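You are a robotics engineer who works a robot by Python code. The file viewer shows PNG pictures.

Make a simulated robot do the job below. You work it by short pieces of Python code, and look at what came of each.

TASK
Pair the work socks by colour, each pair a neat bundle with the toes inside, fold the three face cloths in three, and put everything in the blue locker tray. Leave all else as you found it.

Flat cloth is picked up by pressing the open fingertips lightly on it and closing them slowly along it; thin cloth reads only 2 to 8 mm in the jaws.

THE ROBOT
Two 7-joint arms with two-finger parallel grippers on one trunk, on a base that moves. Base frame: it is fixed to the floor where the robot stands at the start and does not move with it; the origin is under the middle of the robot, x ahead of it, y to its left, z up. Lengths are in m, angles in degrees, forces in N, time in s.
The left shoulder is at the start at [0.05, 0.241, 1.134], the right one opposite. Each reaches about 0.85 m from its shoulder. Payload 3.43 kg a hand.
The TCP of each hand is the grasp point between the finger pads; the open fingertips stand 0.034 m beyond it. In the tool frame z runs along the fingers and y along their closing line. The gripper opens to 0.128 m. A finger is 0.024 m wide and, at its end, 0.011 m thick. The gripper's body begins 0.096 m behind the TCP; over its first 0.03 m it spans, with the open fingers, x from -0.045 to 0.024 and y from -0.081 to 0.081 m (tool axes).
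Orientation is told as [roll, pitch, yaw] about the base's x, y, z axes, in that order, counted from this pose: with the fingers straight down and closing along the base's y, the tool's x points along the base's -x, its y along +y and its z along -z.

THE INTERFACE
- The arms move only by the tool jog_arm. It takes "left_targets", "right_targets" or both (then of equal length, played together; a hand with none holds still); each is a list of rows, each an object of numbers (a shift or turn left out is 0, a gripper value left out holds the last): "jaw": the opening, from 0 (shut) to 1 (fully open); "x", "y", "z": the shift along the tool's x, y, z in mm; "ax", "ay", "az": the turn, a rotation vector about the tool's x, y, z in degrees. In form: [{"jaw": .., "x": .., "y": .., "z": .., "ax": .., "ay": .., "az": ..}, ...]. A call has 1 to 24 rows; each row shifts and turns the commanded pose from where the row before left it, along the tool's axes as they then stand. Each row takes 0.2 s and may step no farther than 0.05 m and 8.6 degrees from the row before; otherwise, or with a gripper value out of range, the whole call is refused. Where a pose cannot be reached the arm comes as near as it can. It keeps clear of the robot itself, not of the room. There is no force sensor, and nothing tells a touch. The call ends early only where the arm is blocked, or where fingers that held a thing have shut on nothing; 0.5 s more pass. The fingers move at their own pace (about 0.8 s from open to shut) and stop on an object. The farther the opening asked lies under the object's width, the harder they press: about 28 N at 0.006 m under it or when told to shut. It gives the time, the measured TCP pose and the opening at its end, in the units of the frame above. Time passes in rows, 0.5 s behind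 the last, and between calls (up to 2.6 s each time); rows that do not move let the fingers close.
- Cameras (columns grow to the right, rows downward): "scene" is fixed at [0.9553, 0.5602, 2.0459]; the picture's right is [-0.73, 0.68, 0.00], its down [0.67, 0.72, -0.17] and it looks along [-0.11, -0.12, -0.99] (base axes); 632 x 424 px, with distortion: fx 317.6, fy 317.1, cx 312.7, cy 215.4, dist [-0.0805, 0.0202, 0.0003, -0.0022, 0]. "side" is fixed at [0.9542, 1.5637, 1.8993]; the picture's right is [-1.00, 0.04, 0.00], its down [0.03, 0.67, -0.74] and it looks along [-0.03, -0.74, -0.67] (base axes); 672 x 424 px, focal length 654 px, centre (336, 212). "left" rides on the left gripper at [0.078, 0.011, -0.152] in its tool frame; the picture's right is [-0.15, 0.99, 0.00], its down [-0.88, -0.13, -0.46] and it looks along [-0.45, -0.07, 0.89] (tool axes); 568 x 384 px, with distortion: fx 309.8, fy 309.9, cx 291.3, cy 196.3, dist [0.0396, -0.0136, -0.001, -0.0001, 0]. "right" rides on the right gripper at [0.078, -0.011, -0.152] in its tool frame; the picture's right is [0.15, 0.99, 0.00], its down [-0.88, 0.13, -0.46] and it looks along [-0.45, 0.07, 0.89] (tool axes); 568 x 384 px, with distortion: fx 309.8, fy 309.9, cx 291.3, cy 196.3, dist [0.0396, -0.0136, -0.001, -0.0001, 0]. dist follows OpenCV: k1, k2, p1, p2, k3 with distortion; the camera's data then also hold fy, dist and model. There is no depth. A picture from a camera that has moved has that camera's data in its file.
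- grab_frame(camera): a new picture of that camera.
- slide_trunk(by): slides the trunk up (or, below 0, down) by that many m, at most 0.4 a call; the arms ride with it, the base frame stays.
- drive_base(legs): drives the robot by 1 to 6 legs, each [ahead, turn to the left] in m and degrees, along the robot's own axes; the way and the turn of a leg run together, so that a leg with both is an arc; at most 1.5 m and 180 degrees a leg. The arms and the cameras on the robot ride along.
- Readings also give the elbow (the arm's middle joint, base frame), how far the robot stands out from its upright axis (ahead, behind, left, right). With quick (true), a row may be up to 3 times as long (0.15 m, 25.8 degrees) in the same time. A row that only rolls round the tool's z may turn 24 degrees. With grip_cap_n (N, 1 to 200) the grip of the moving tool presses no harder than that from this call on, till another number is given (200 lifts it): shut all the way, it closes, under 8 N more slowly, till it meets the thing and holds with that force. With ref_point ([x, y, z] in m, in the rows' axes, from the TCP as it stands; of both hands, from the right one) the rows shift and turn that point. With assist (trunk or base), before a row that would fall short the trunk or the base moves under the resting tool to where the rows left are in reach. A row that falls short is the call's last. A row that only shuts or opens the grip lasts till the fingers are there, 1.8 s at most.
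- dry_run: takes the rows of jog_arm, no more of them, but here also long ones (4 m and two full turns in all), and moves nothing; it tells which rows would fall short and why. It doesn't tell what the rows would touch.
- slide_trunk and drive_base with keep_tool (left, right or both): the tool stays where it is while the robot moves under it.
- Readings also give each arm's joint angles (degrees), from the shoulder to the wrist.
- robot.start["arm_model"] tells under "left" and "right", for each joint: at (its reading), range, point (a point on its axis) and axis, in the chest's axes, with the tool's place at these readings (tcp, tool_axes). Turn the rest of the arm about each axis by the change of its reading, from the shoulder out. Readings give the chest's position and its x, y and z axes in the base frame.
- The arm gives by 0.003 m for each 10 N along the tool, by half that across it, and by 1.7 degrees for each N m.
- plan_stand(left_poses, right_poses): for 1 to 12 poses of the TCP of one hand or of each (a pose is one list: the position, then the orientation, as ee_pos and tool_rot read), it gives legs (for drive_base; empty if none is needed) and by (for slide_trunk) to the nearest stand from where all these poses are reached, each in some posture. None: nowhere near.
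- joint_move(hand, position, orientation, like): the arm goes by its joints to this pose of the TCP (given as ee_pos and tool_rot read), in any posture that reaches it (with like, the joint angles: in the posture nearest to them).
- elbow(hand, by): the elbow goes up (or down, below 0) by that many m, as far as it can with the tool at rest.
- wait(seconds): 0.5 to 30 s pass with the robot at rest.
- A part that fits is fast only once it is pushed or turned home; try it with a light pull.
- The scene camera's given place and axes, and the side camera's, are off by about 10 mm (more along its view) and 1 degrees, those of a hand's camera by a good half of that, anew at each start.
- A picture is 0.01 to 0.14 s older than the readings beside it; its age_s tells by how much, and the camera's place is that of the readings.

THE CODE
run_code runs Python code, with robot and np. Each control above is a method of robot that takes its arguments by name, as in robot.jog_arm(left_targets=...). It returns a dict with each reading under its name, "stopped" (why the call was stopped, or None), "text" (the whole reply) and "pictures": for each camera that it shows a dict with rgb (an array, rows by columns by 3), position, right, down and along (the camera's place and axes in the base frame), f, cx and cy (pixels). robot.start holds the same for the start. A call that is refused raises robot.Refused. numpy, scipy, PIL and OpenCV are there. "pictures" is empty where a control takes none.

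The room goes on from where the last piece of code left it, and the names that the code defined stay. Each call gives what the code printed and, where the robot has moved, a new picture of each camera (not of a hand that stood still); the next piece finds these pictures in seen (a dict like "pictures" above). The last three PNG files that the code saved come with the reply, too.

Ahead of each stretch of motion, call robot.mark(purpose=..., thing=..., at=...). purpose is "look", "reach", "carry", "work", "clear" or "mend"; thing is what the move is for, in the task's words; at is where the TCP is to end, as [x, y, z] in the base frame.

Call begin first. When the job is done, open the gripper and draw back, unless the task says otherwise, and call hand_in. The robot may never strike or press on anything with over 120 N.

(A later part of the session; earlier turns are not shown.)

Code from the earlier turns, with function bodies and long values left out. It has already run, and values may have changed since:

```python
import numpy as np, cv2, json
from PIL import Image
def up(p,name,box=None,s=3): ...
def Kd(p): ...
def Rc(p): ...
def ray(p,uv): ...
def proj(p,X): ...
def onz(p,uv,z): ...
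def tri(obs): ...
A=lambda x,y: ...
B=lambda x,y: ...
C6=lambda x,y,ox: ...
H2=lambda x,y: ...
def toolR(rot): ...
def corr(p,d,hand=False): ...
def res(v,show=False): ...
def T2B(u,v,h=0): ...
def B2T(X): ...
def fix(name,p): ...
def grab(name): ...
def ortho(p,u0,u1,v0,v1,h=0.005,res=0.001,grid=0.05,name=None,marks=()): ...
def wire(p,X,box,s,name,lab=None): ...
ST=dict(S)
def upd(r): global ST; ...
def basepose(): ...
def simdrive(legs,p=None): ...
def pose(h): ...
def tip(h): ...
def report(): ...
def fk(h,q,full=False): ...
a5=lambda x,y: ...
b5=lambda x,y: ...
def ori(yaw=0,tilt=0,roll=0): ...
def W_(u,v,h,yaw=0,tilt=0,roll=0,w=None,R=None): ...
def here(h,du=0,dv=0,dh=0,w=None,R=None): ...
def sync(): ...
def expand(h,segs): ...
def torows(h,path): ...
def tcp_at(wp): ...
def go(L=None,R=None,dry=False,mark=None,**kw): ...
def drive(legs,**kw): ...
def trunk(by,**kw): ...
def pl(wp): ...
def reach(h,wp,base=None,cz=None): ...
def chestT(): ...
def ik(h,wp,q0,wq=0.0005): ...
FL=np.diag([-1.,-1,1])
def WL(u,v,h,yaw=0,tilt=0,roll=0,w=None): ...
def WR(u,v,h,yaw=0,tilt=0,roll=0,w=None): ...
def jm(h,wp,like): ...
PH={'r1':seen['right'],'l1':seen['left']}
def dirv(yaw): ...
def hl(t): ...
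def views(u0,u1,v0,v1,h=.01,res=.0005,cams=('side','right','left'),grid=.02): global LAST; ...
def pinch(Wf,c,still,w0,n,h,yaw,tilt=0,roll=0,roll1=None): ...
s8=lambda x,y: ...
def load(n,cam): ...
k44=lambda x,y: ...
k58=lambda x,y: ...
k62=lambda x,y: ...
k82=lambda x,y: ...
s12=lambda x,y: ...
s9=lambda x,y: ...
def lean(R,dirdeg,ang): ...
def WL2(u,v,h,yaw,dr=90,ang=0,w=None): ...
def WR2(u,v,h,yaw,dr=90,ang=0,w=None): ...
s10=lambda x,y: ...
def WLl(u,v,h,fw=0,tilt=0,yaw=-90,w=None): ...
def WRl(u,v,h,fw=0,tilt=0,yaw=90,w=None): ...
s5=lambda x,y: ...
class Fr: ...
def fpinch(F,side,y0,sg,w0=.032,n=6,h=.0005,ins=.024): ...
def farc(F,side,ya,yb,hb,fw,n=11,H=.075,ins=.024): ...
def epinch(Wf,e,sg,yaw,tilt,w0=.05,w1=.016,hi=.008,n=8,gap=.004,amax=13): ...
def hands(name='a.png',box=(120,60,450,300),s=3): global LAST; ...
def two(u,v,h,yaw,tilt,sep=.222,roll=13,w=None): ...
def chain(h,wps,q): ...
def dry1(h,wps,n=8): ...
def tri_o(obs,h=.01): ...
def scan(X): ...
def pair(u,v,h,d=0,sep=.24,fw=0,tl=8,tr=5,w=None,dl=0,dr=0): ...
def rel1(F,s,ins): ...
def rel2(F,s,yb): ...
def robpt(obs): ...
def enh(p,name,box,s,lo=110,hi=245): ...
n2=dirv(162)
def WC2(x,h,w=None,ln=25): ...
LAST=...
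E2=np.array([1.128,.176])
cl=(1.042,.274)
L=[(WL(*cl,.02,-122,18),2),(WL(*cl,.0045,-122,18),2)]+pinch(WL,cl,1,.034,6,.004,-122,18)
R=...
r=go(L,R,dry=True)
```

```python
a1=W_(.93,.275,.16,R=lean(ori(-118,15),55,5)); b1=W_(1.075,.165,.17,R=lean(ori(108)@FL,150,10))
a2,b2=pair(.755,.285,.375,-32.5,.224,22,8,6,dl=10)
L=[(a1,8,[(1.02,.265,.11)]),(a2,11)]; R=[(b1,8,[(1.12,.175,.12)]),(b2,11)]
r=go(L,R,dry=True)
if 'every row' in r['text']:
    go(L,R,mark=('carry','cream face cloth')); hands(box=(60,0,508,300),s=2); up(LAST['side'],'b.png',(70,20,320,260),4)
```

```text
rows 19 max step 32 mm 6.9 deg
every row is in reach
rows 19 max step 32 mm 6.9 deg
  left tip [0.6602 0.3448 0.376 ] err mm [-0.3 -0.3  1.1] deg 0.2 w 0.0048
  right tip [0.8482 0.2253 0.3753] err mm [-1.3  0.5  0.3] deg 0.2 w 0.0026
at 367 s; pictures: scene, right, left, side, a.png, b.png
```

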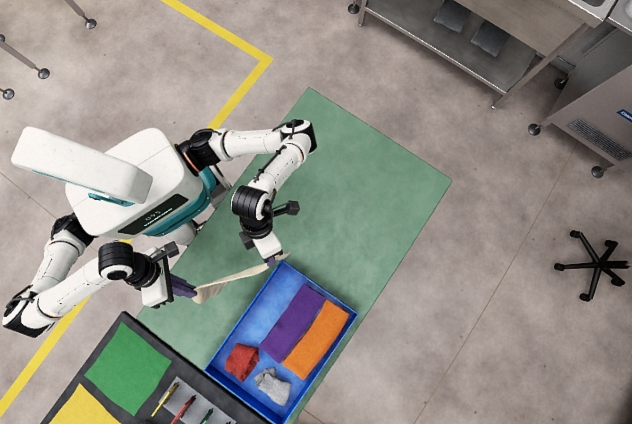

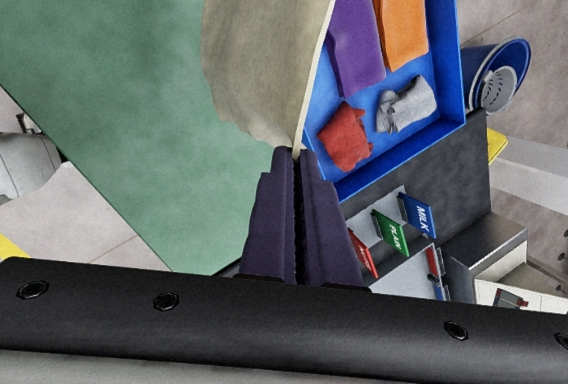

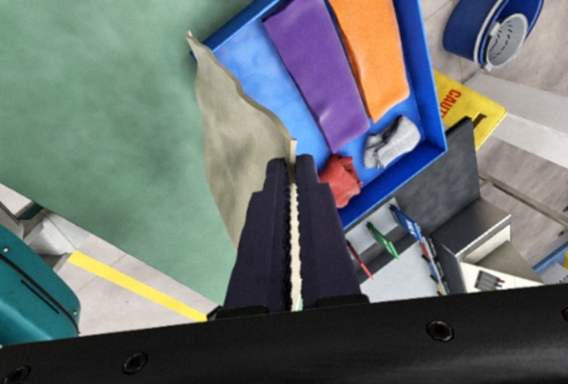

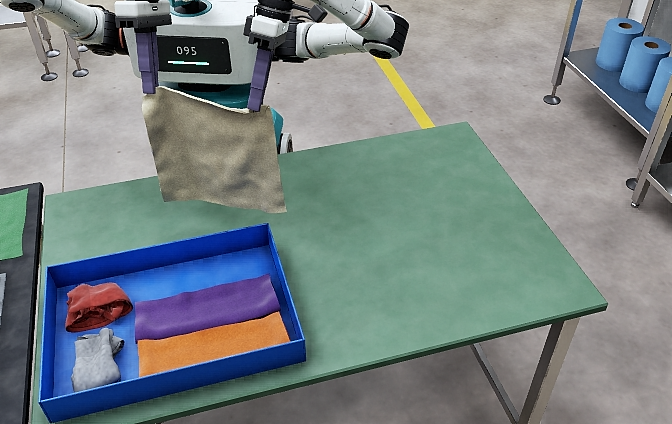

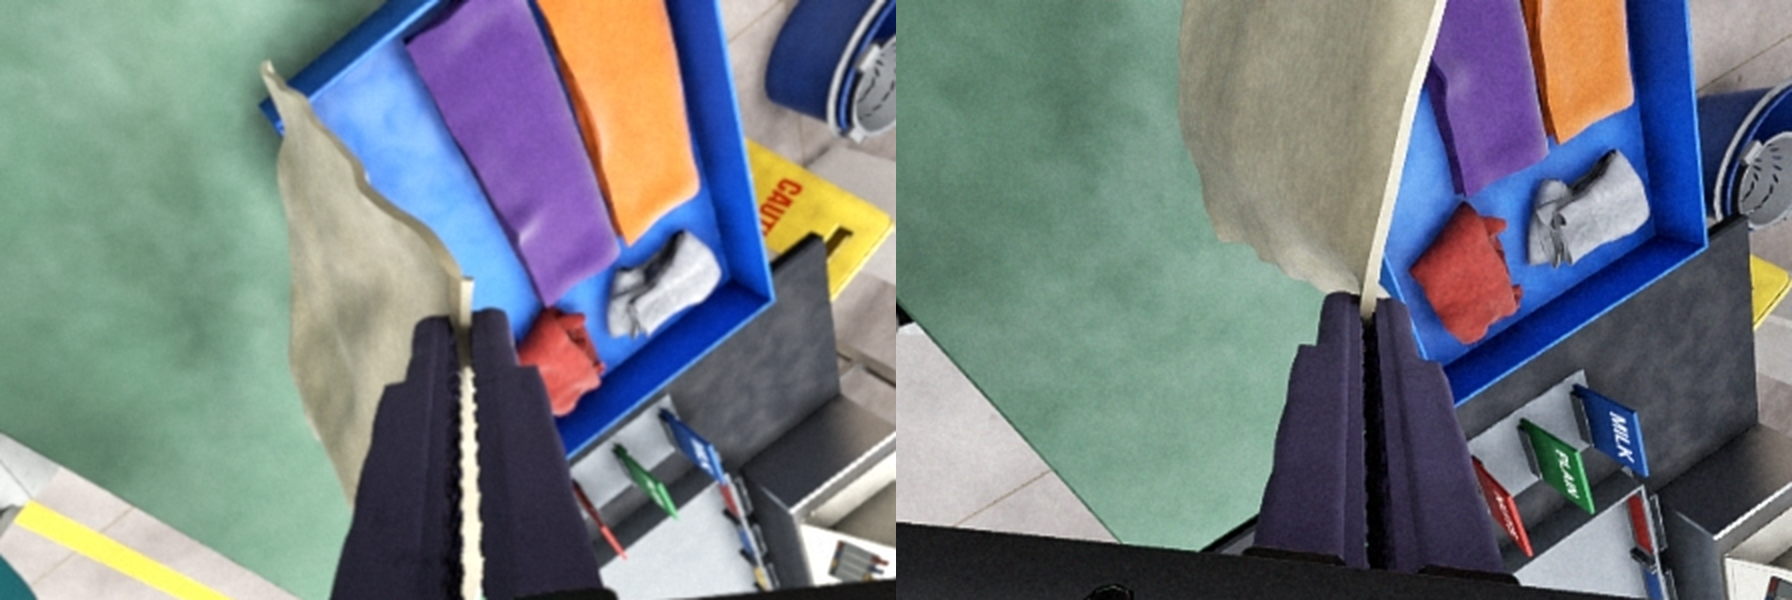

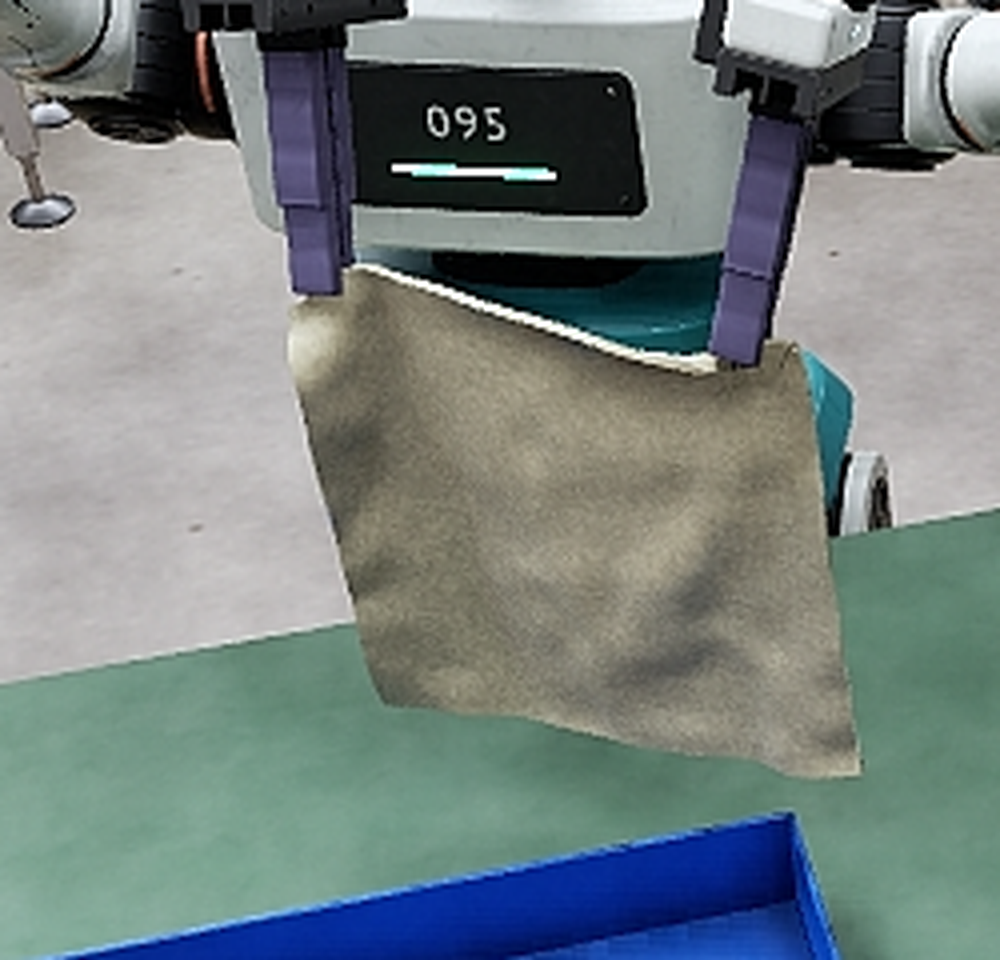

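```python
robot.mark(purpose='carry',thing='cream face cloth',at=[float(x) for x in T2B(.60,.24,.40)])
r=drive([[0,34]])
a0,b0=pair(.465,.44,.30,0,.226,28,7,7,dl=6)
a1,b1=pair(.465,.155,.075,0,.227,12,4,4,dl=4)
L=[(a0,7,[(.355,.41,.36)]),(a1,14)]; R=[(b0,7,[(.58,.41,.36)]),(b1,14)]
r2=go(L,R,dry=True)
if 'every row' in r2['text'] and not r['stopped']:
    go(L,R,mark=('work','cream face cloth'))
    views(.26,.68,.04,.44,h=.004,res=.0005,cams=('side','right','left'))
```

```text
[]
t 369.7 base [  0.697  -0.163 102.578] chest z 1.132 out [0.47, 0.28, 0.54, 0.34]
left tip [0.3848 0.2346 0.3755] z [ 0.13  0.39 -0.91] y [-0.2   0.91  0.37] w 0.0048 q [121.4, 50.7, -71.2, 95.9, 108.1, -106.2, -38.8] elb [ 0.2  -0.04  0.43]
right tip [0.6074 0.2402 0.3745] z [-0.11  0.37 -0.92] y [-0.03  0.93  0.37] w 0.0026 q [133.2, 11.7, -80.9, 87.1, -69.6, 101.9, -0.5] elb [0.92 0.17 0.52]
rows 21 max step 32 mm 1.2 deg
every row is in reach
rows 21 max step 32 mm 1.2 deg
  left tip [0.3514 0.1551 0.0753] err mm [-0.1  0.1  0.4] deg 0.1 w 0.0048
  right tip [0.5779 0.154  0.0751] err mm [-0.5 -0.9  0.1] deg 0.3 w 0.0026
at 375 s; pictures: scene, right, left, side, a.png, b.png, c.png
```

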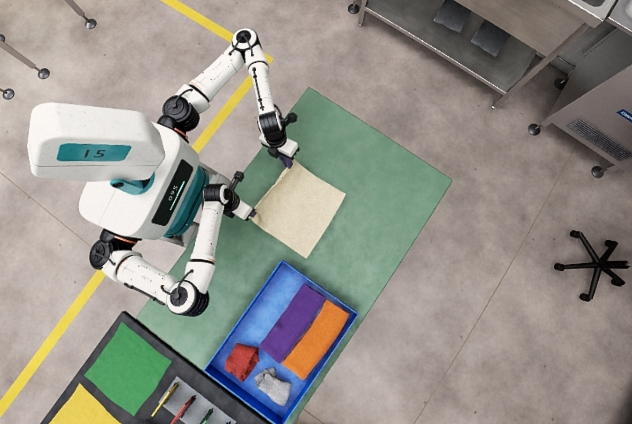

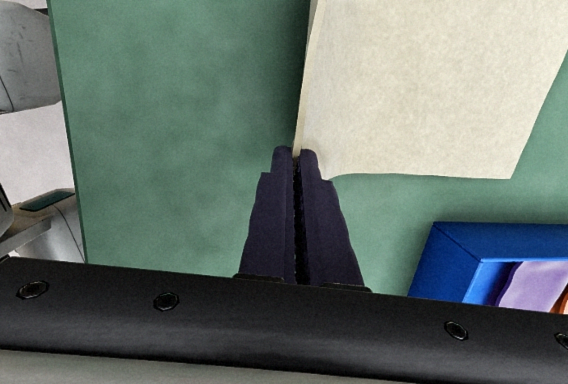

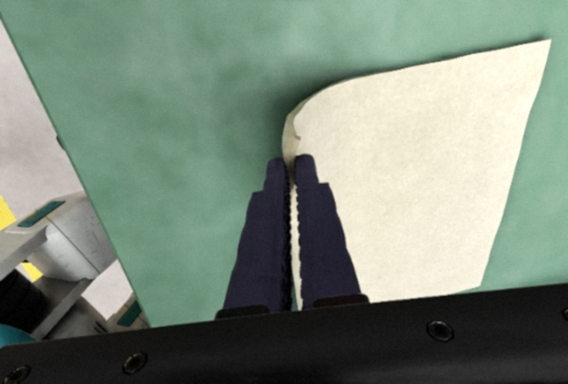

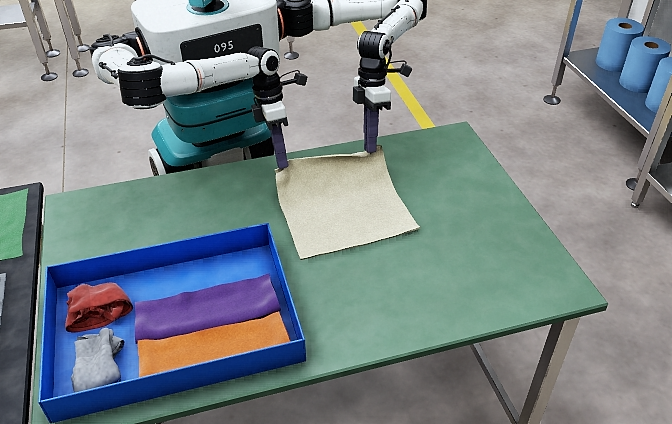

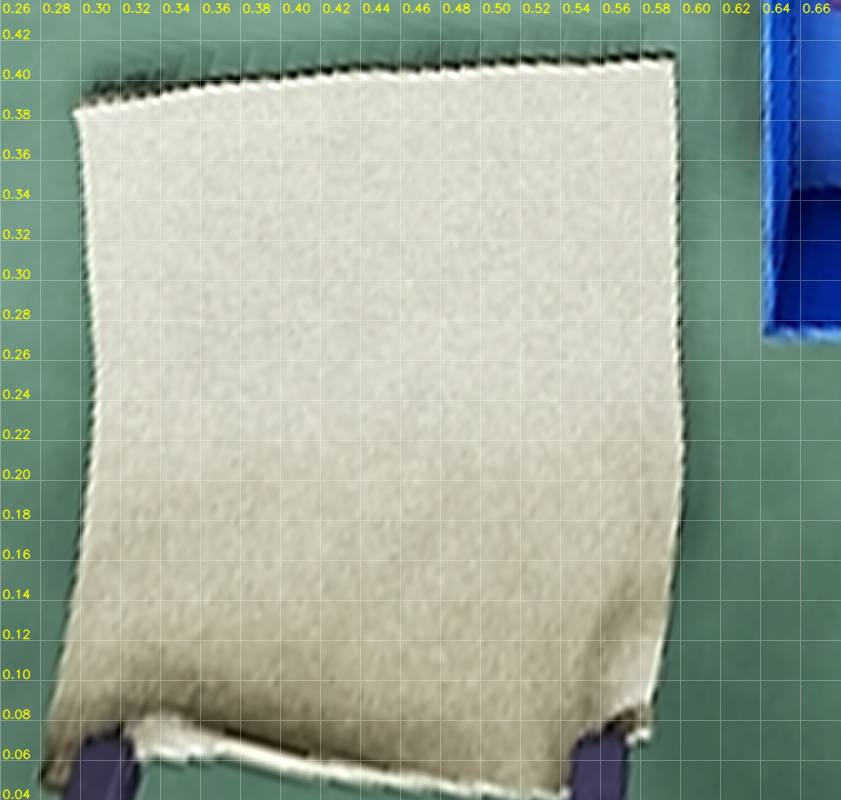

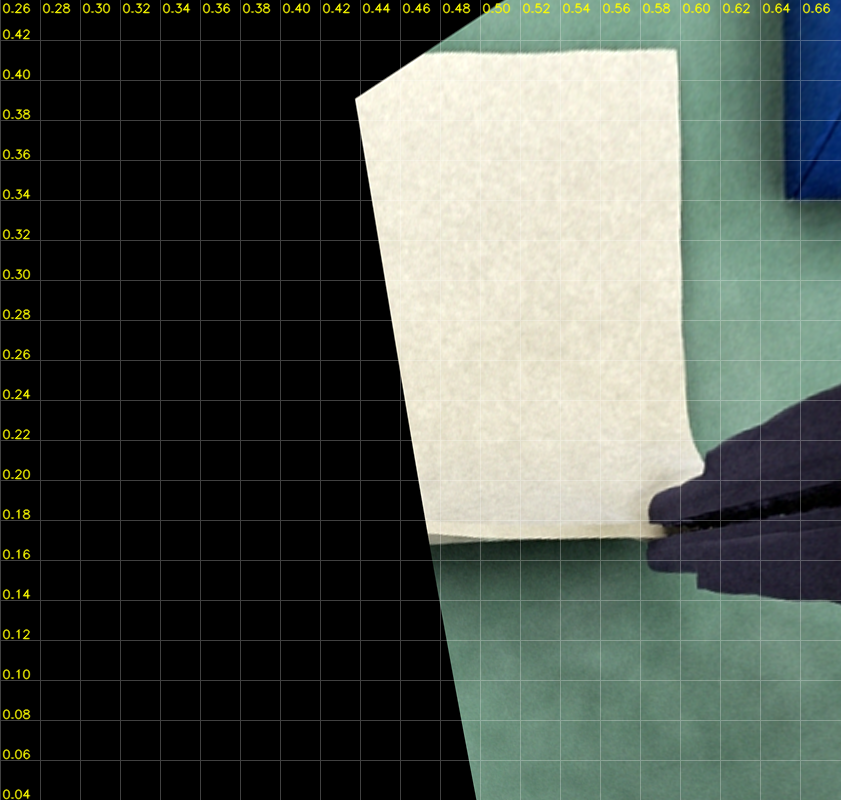

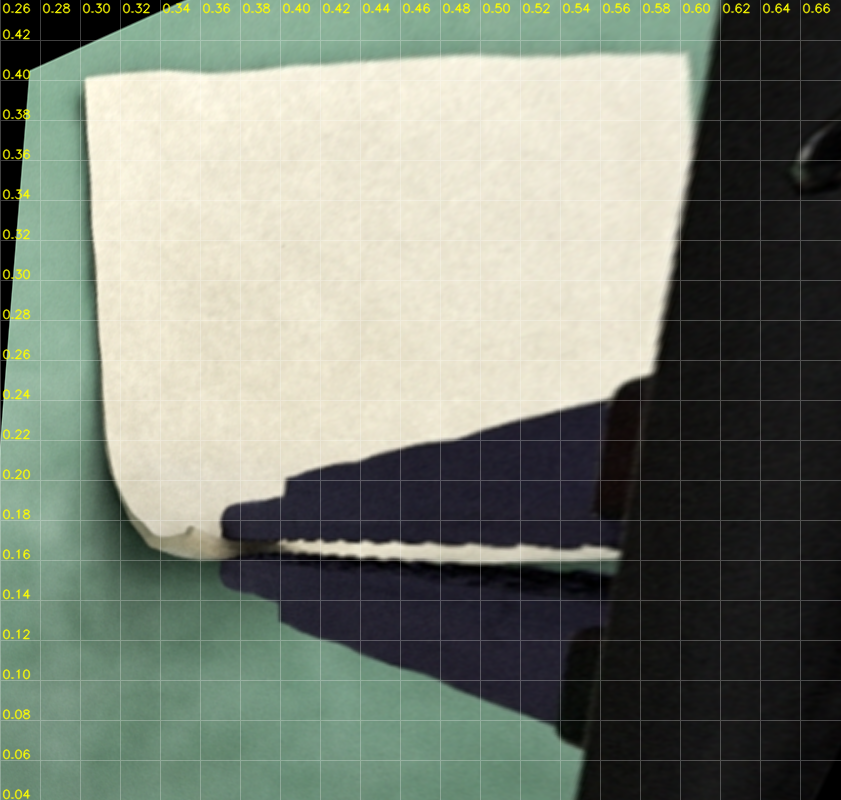

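```python
F=Fr((.318,.101),(.607,.117),(.598,.414),(.302,.398)); print(F.a,F.Lx,F.Ly)
INS={'L':.036,'R':.029}; Y1={'L':.157,'R':.163}
S_={s:[(F.W(s,Y1[s],.016,-22,ins=INS[s]),9,[(*F.P(s,.09,INS[s]),.075),(*F.P(s,.14,INS[s]),.06)])] for s in 'LR'}
r=go(S_['L'],S_['R'],dry=True)
if 'every row' in r['text']:
    go(S_['L'],S_['R'],mark=('work','cream face cloth'))
    views(.26,.68,.12,.44,h=.008,res=.0005,cams=('side','right','left'))
```

```text
2.7705119741309616 0.2929372799764482 0.2972629307532307
rows 9 max step 18 mm 3.8 deg
every row is in reach
rows 9 max step 18 mm 3.8 deg
  left tip [0.3456 0.2589 0.0166] err mm [ 0.1 -0.7  0.6] deg 0.1 w 0.0048
  right tip [0.5724 0.2777 0.0171] err mm [-0.6 -0.9  1.1] deg 0.2 w 0.0026
at 378 s; pictures: scene, right, left, side, a.png, b.png, c.png
```

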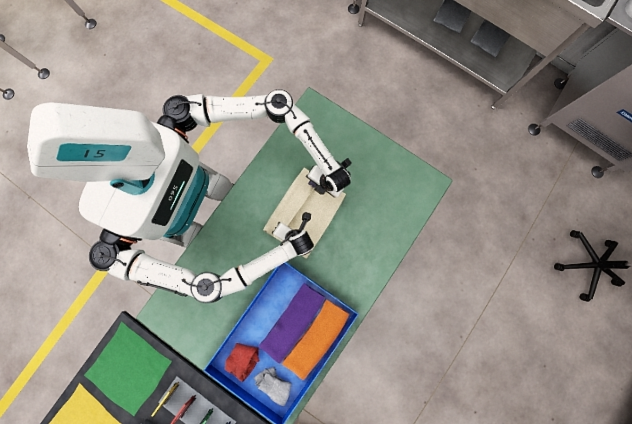

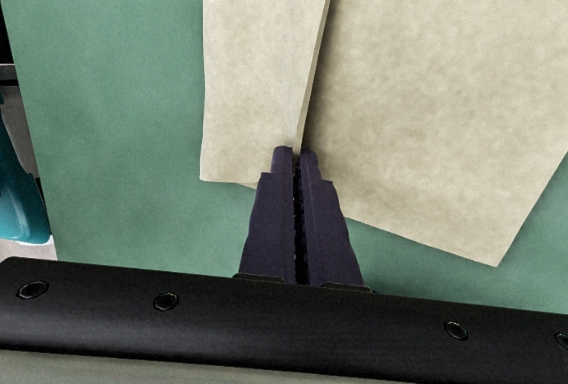

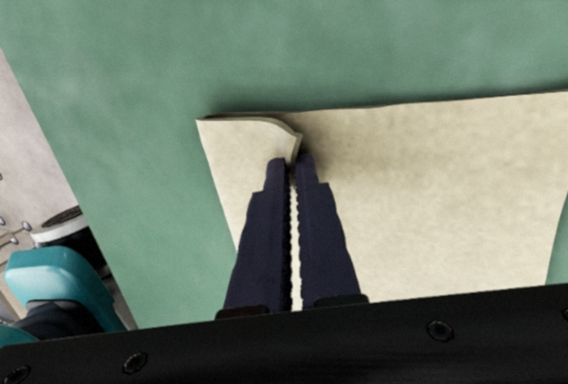

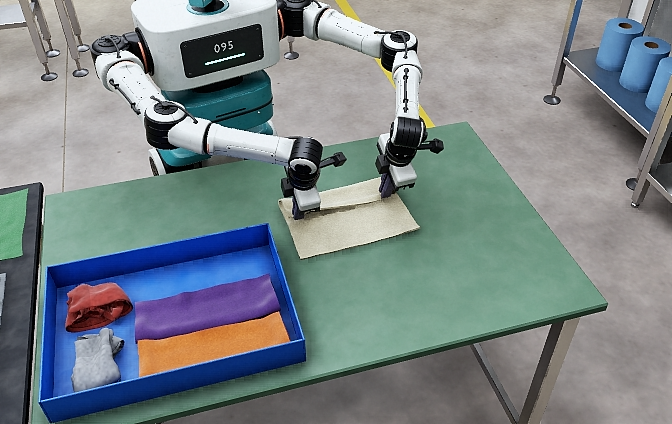

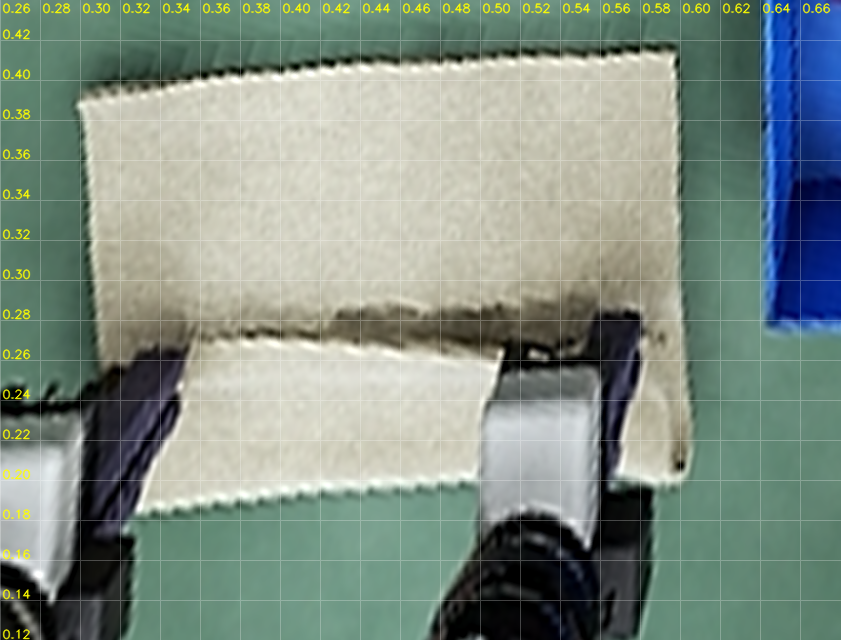

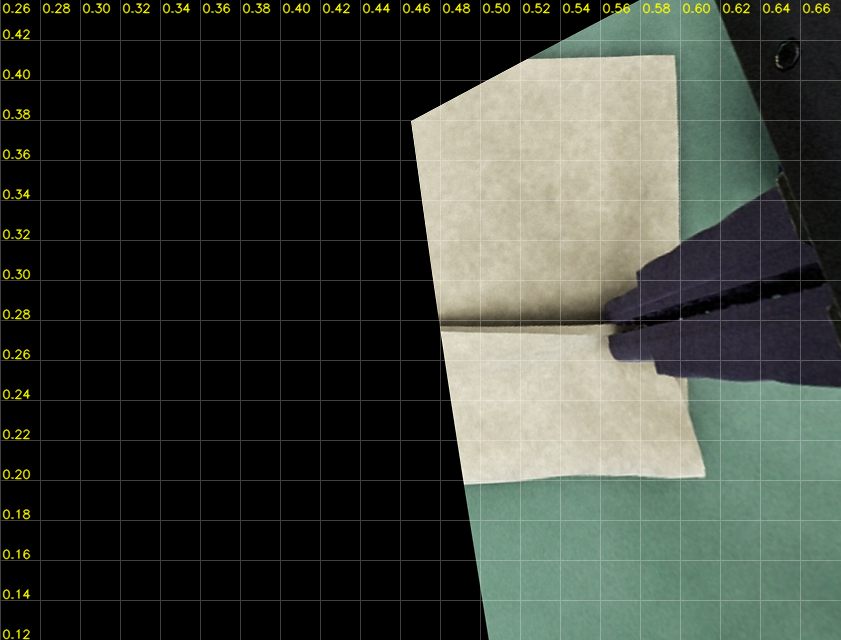

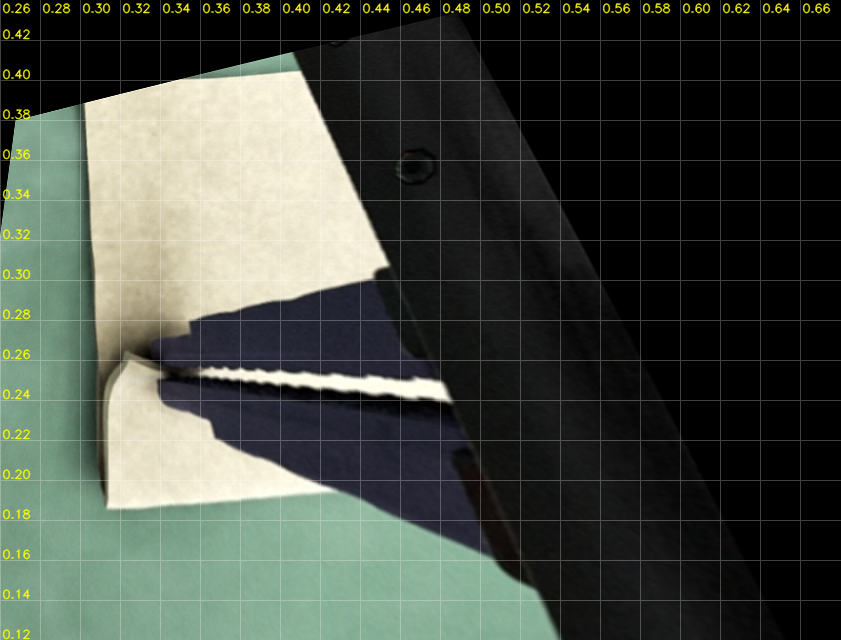

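```python
def rel1(F,s,ins,y1):
    return [(F.W(s,y1+.016,.017,-22,w=.034,ins=ins),4),(None,1),(F.W(s,y1+.044,.024,-20,ins=ins),2),(F.W(s,.283,.04,-3,w=.032),5,[(*F.P(s,.228),.06)])]
S_={s:rel1(F,s,INS[s],Y1[s]) for s in 'LR'}
r=go(S_['L'],S_['R'],dry=True)
if 'every row' in r['text']:
    go(S_['L'],S_['R'],mark=('work','cream face cloth'))
    views(.26,.68,.14,.46,h=.005,res=.0005,cams=('side','right','left'))
```

```text
rows 12 max step 17 mm 3.4 deg
every row is in reach
rows 12 max step 17 mm 3.4 deg
  left tip [0.3262 0.3845 0.0395] err mm [-0.5 -0.3 -0.5] deg 0.1 w 0.0339
  right tip [0.5734 0.3983 0.0398] err mm [-1.1 -0.4 -0.2] deg 0.3 w 0.0336
at 381 s; pictures: scene, right, left, side, a.png, b.png, c.png
```

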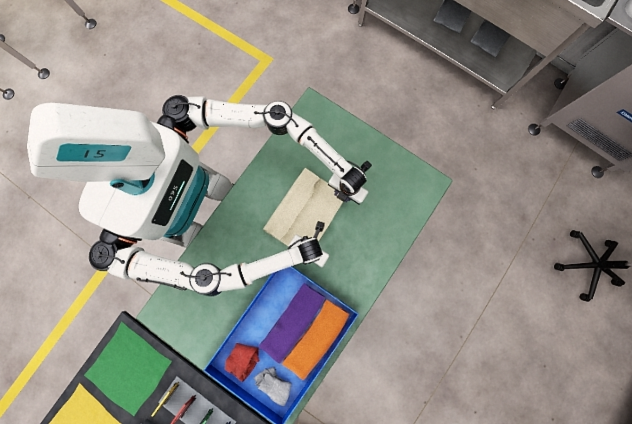

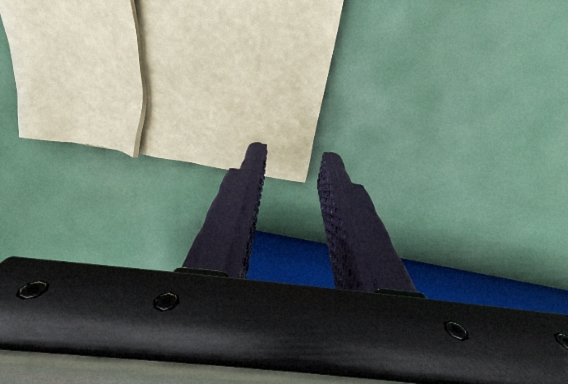

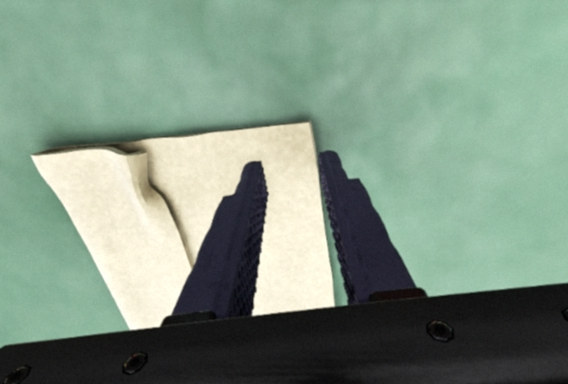

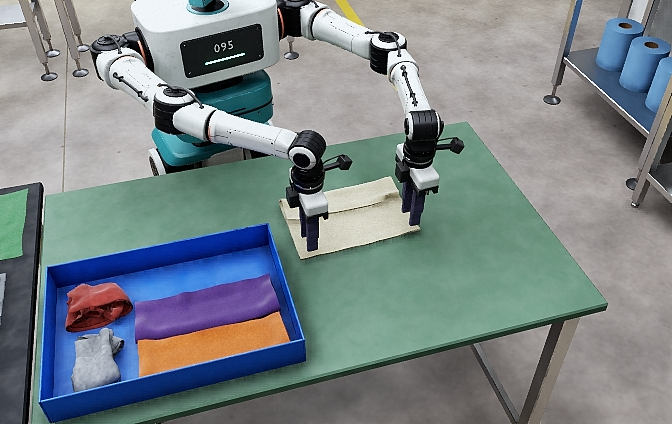

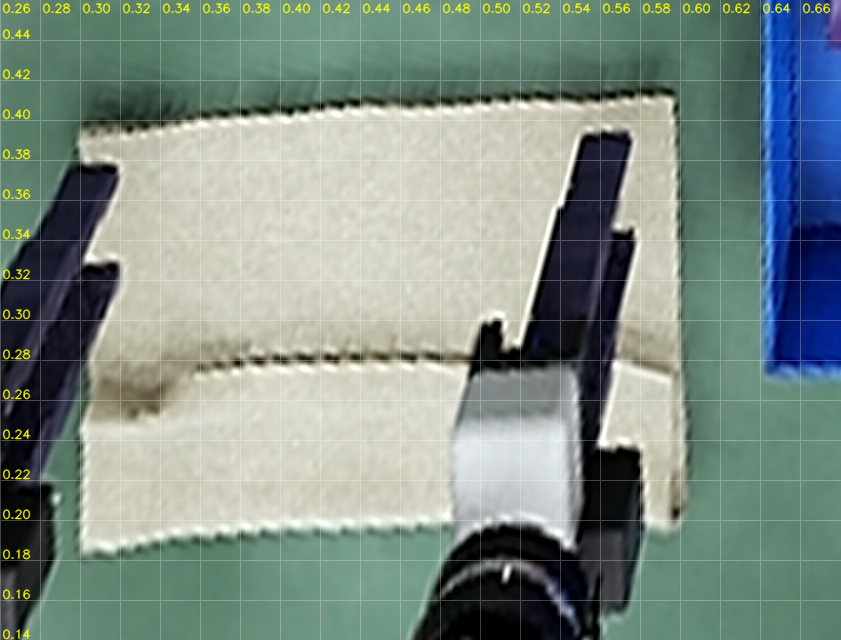

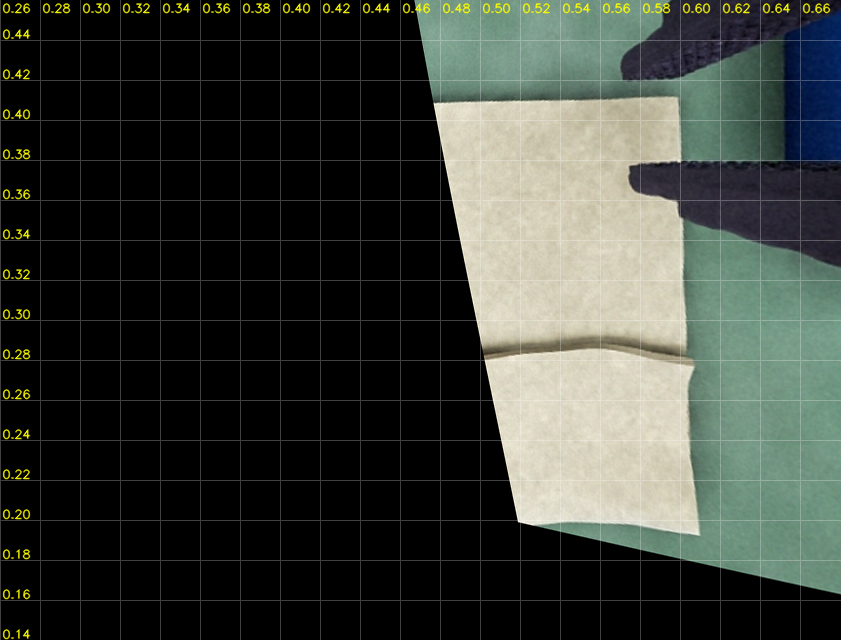

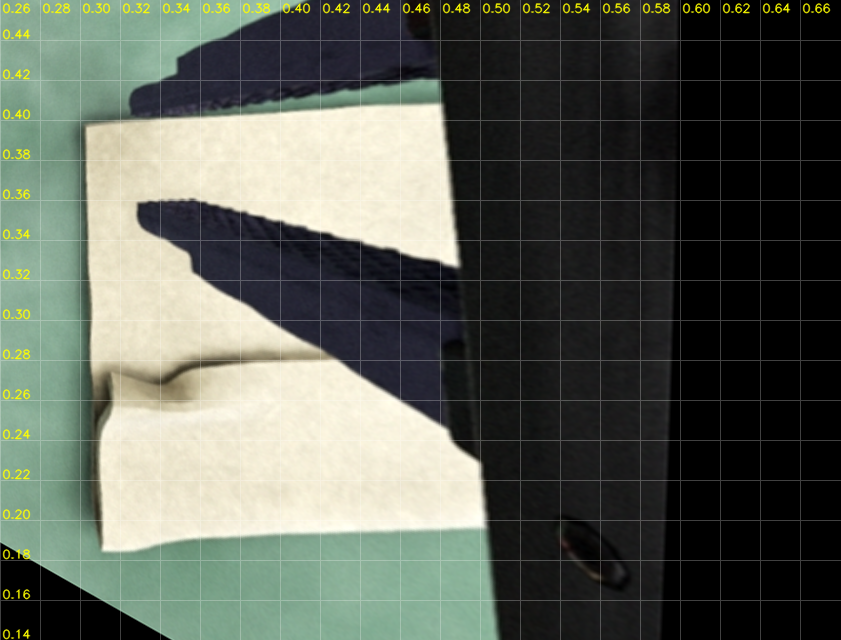

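```python
enh(LAST['left'],'a.png',(20,110,220,260),6,60,255); enh(LAST['side'],'b.png',(360,165,430,235),12,60,240)
```

```text
at 381 s; pictures: a.png, b.png
```

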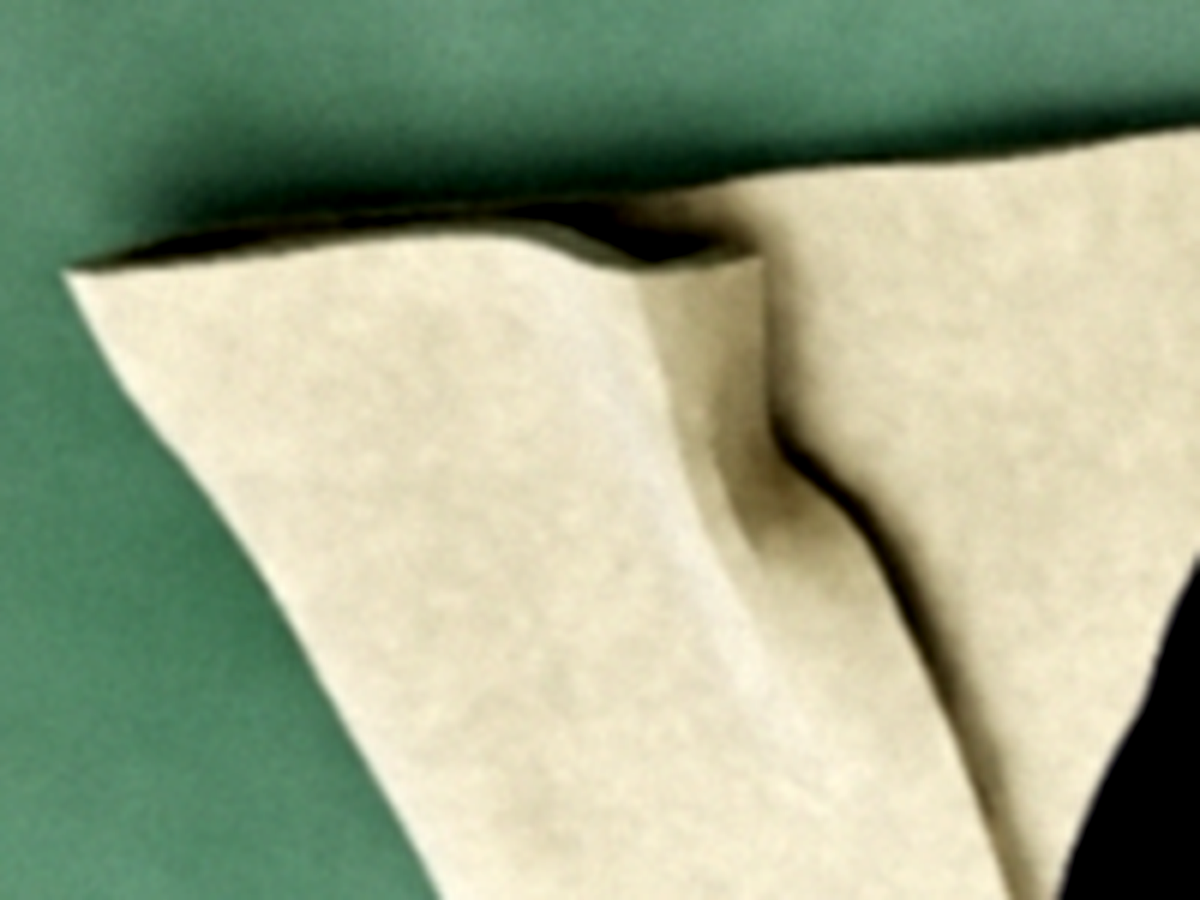

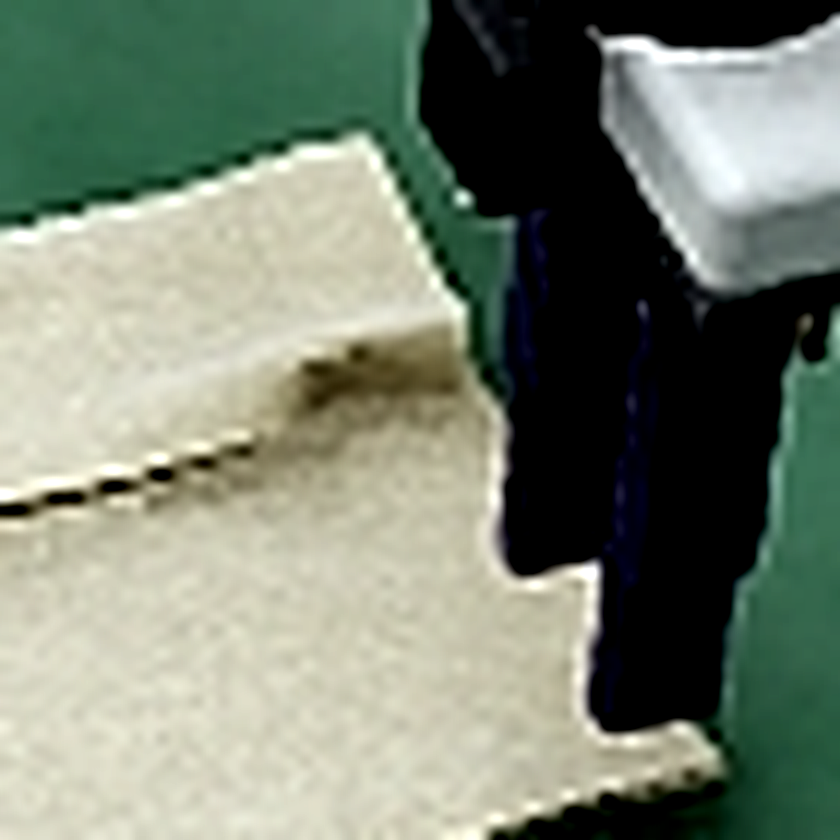

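```python
F=Fr((.314,.100),(.608,.115),(.599,.412),(.302,.397)); print(F.a,F.Lx,F.Ly)
S_={}
for s in 'LR':
    yc,cl=fpinch(F,s,.297,-1)
    S_[s]=[(F.W(s,yc,.015,-3),2),(F.W(s,yc,.001,-3),2)]+cl
YB={'L':.123,'R':.118}
S2={s:[farc(F,s,.272,YB[s],.028,22,n=12,H=.09)] for s in 'LR'}
r=go(S_['L']+S2['L'],S_['R']+S2['R'],dry=True)
if 'every row' in r['text']:
    go(S_['L'],S_['R'],mark=('reach','cream face cloth'))
    if min(ST['left_grip_width'],ST['right_grip_width'])>.002:
        go(S2['L'],S2['R'],mark=('work','cream face cloth'))
    views(.26,.68,.12,.44,h=.012,res=.0005,cams=('side','right','left'))
```

```text
2.4653430406071877 0.2958804657289832 0.29718554810084563
rows 24 max step 18 mm 1.8 deg
every row is in reach
rows 12 max step 13 mm 0.5 deg
  left tip [0.3273 0.3721 0.0034] err mm [0.4 0.1 2.9] deg 0.4 w 0.0045
  right tip [0.5754 0.3852 0.004 ] err mm [-0.4  0.2  3.5] deg 0.2 w 0.0045
rows 12 max step 18 mm 1.8 deg
  left tip [0.3333 0.2228 0.028 ] err mm [ 0.3 -1.1 -0. ] deg 0.0 w 0.0045
  right tip [0.5802 0.2306 0.0278] err mm [-0.1 -1.2 -0.1] deg 0.3 w 0.0045
at 387 s; pictures: scene, right, left, side, a.png, b.png, c.png
```

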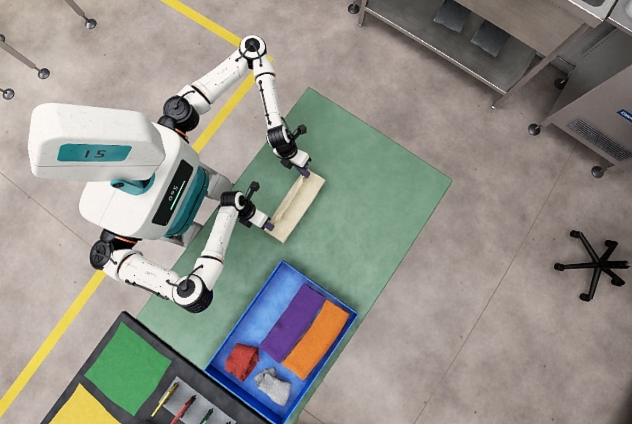

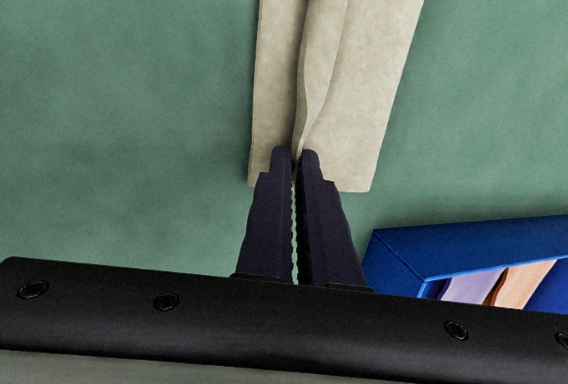

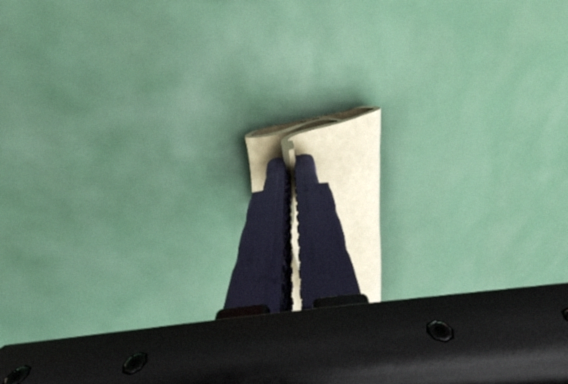

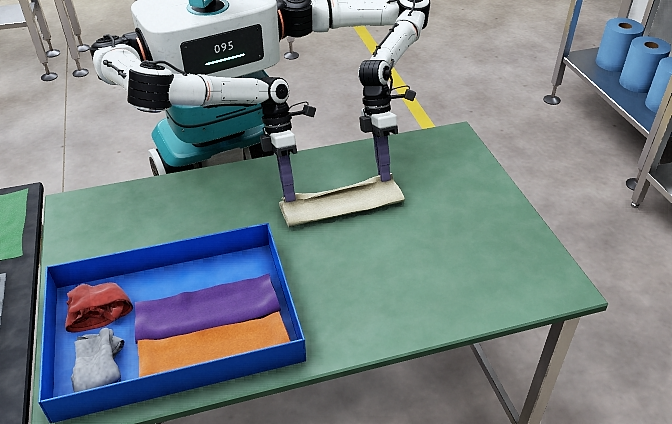

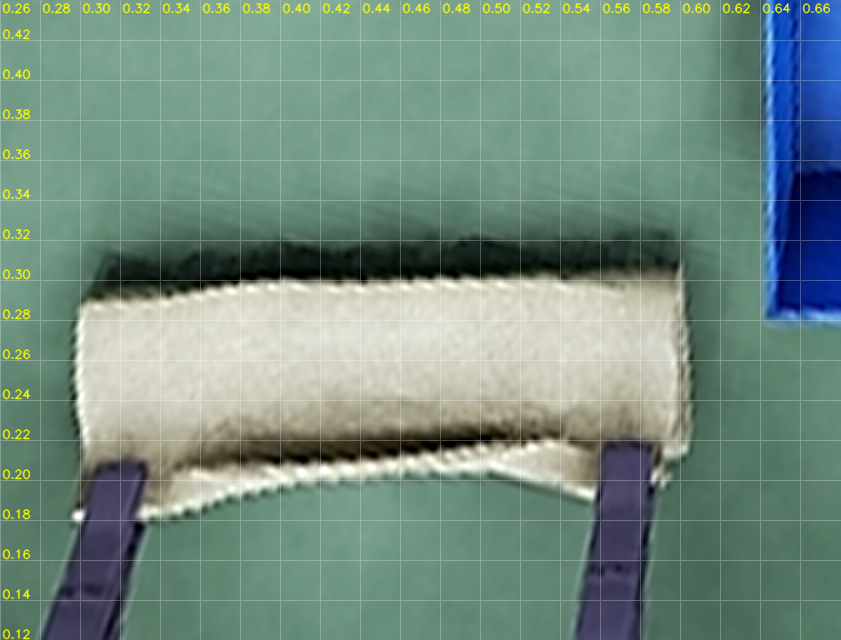

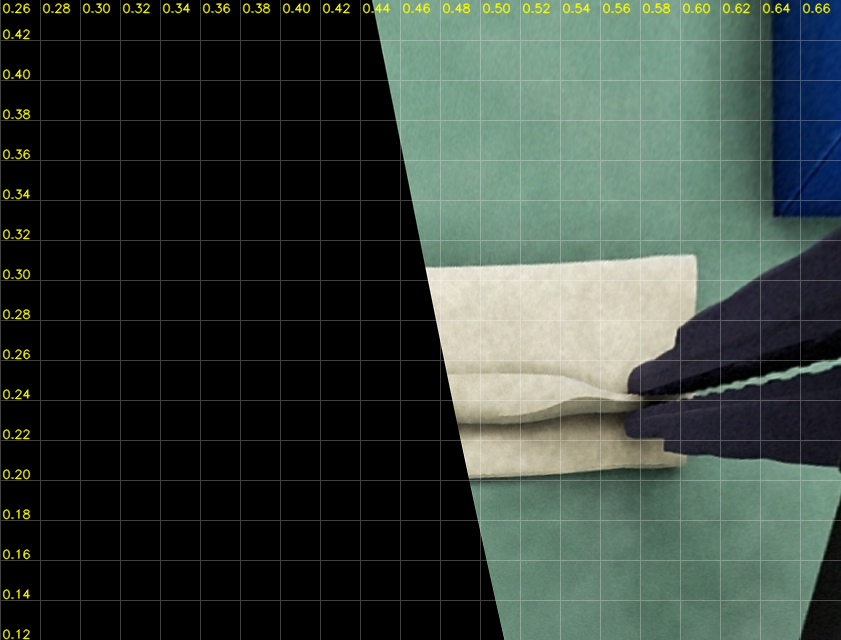

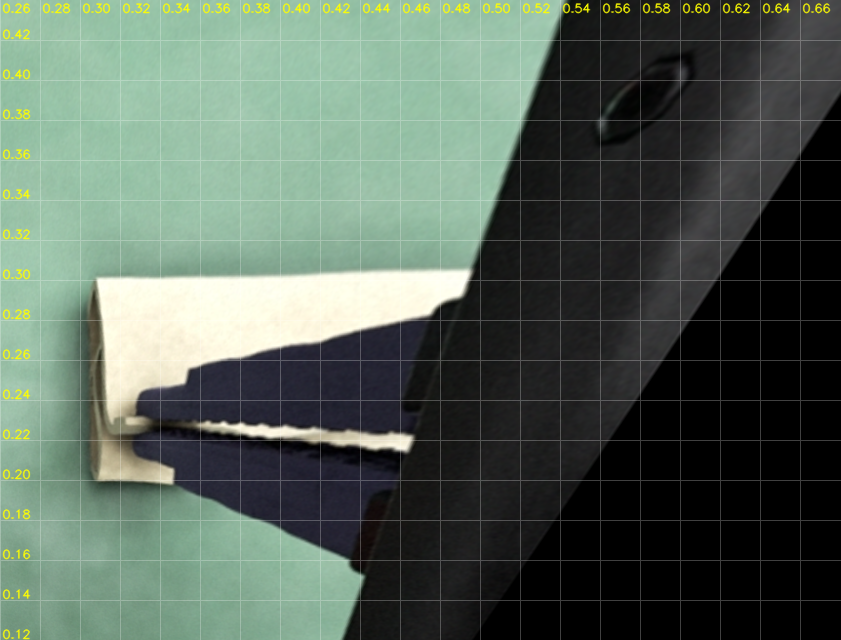

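```python
L=rel2(F,'L',YB['L'])+[(WL(.327,.250,.058,1.7,12,-6,w=.05),11,[(.33,.21,.09)])]
R=rel2(F,'R',YB['R'])+[(WR(.585,.258,.058,1.7,12,6,w=.05),11,[(.583,.22,.09)])]
r=go(L,R,dry=True)
if 'every row' in r['text']:
    go(L,R,mark=('reach','cream face cloth'))
    views(.28,.66,.16,.36,h=.010,res=.0004,cams=('side','right','left'))
```

```text
rows 20 max step 19 mm 8.3 deg
every row is in reach
rows 20 max step 19 mm 8.3 deg
  left tip [0.3276 0.2495 0.0576] err mm [ 0.5 -0.4 -0.4] deg 0.2 w 0.0506
  right tip [0.5854 0.2574 0.0582] err mm [ 0.4 -0.5  0.2] deg 0.4 w 0.0506
at 391 s; pictures: scene, right, left, side, a.png, b.png, c.png
```

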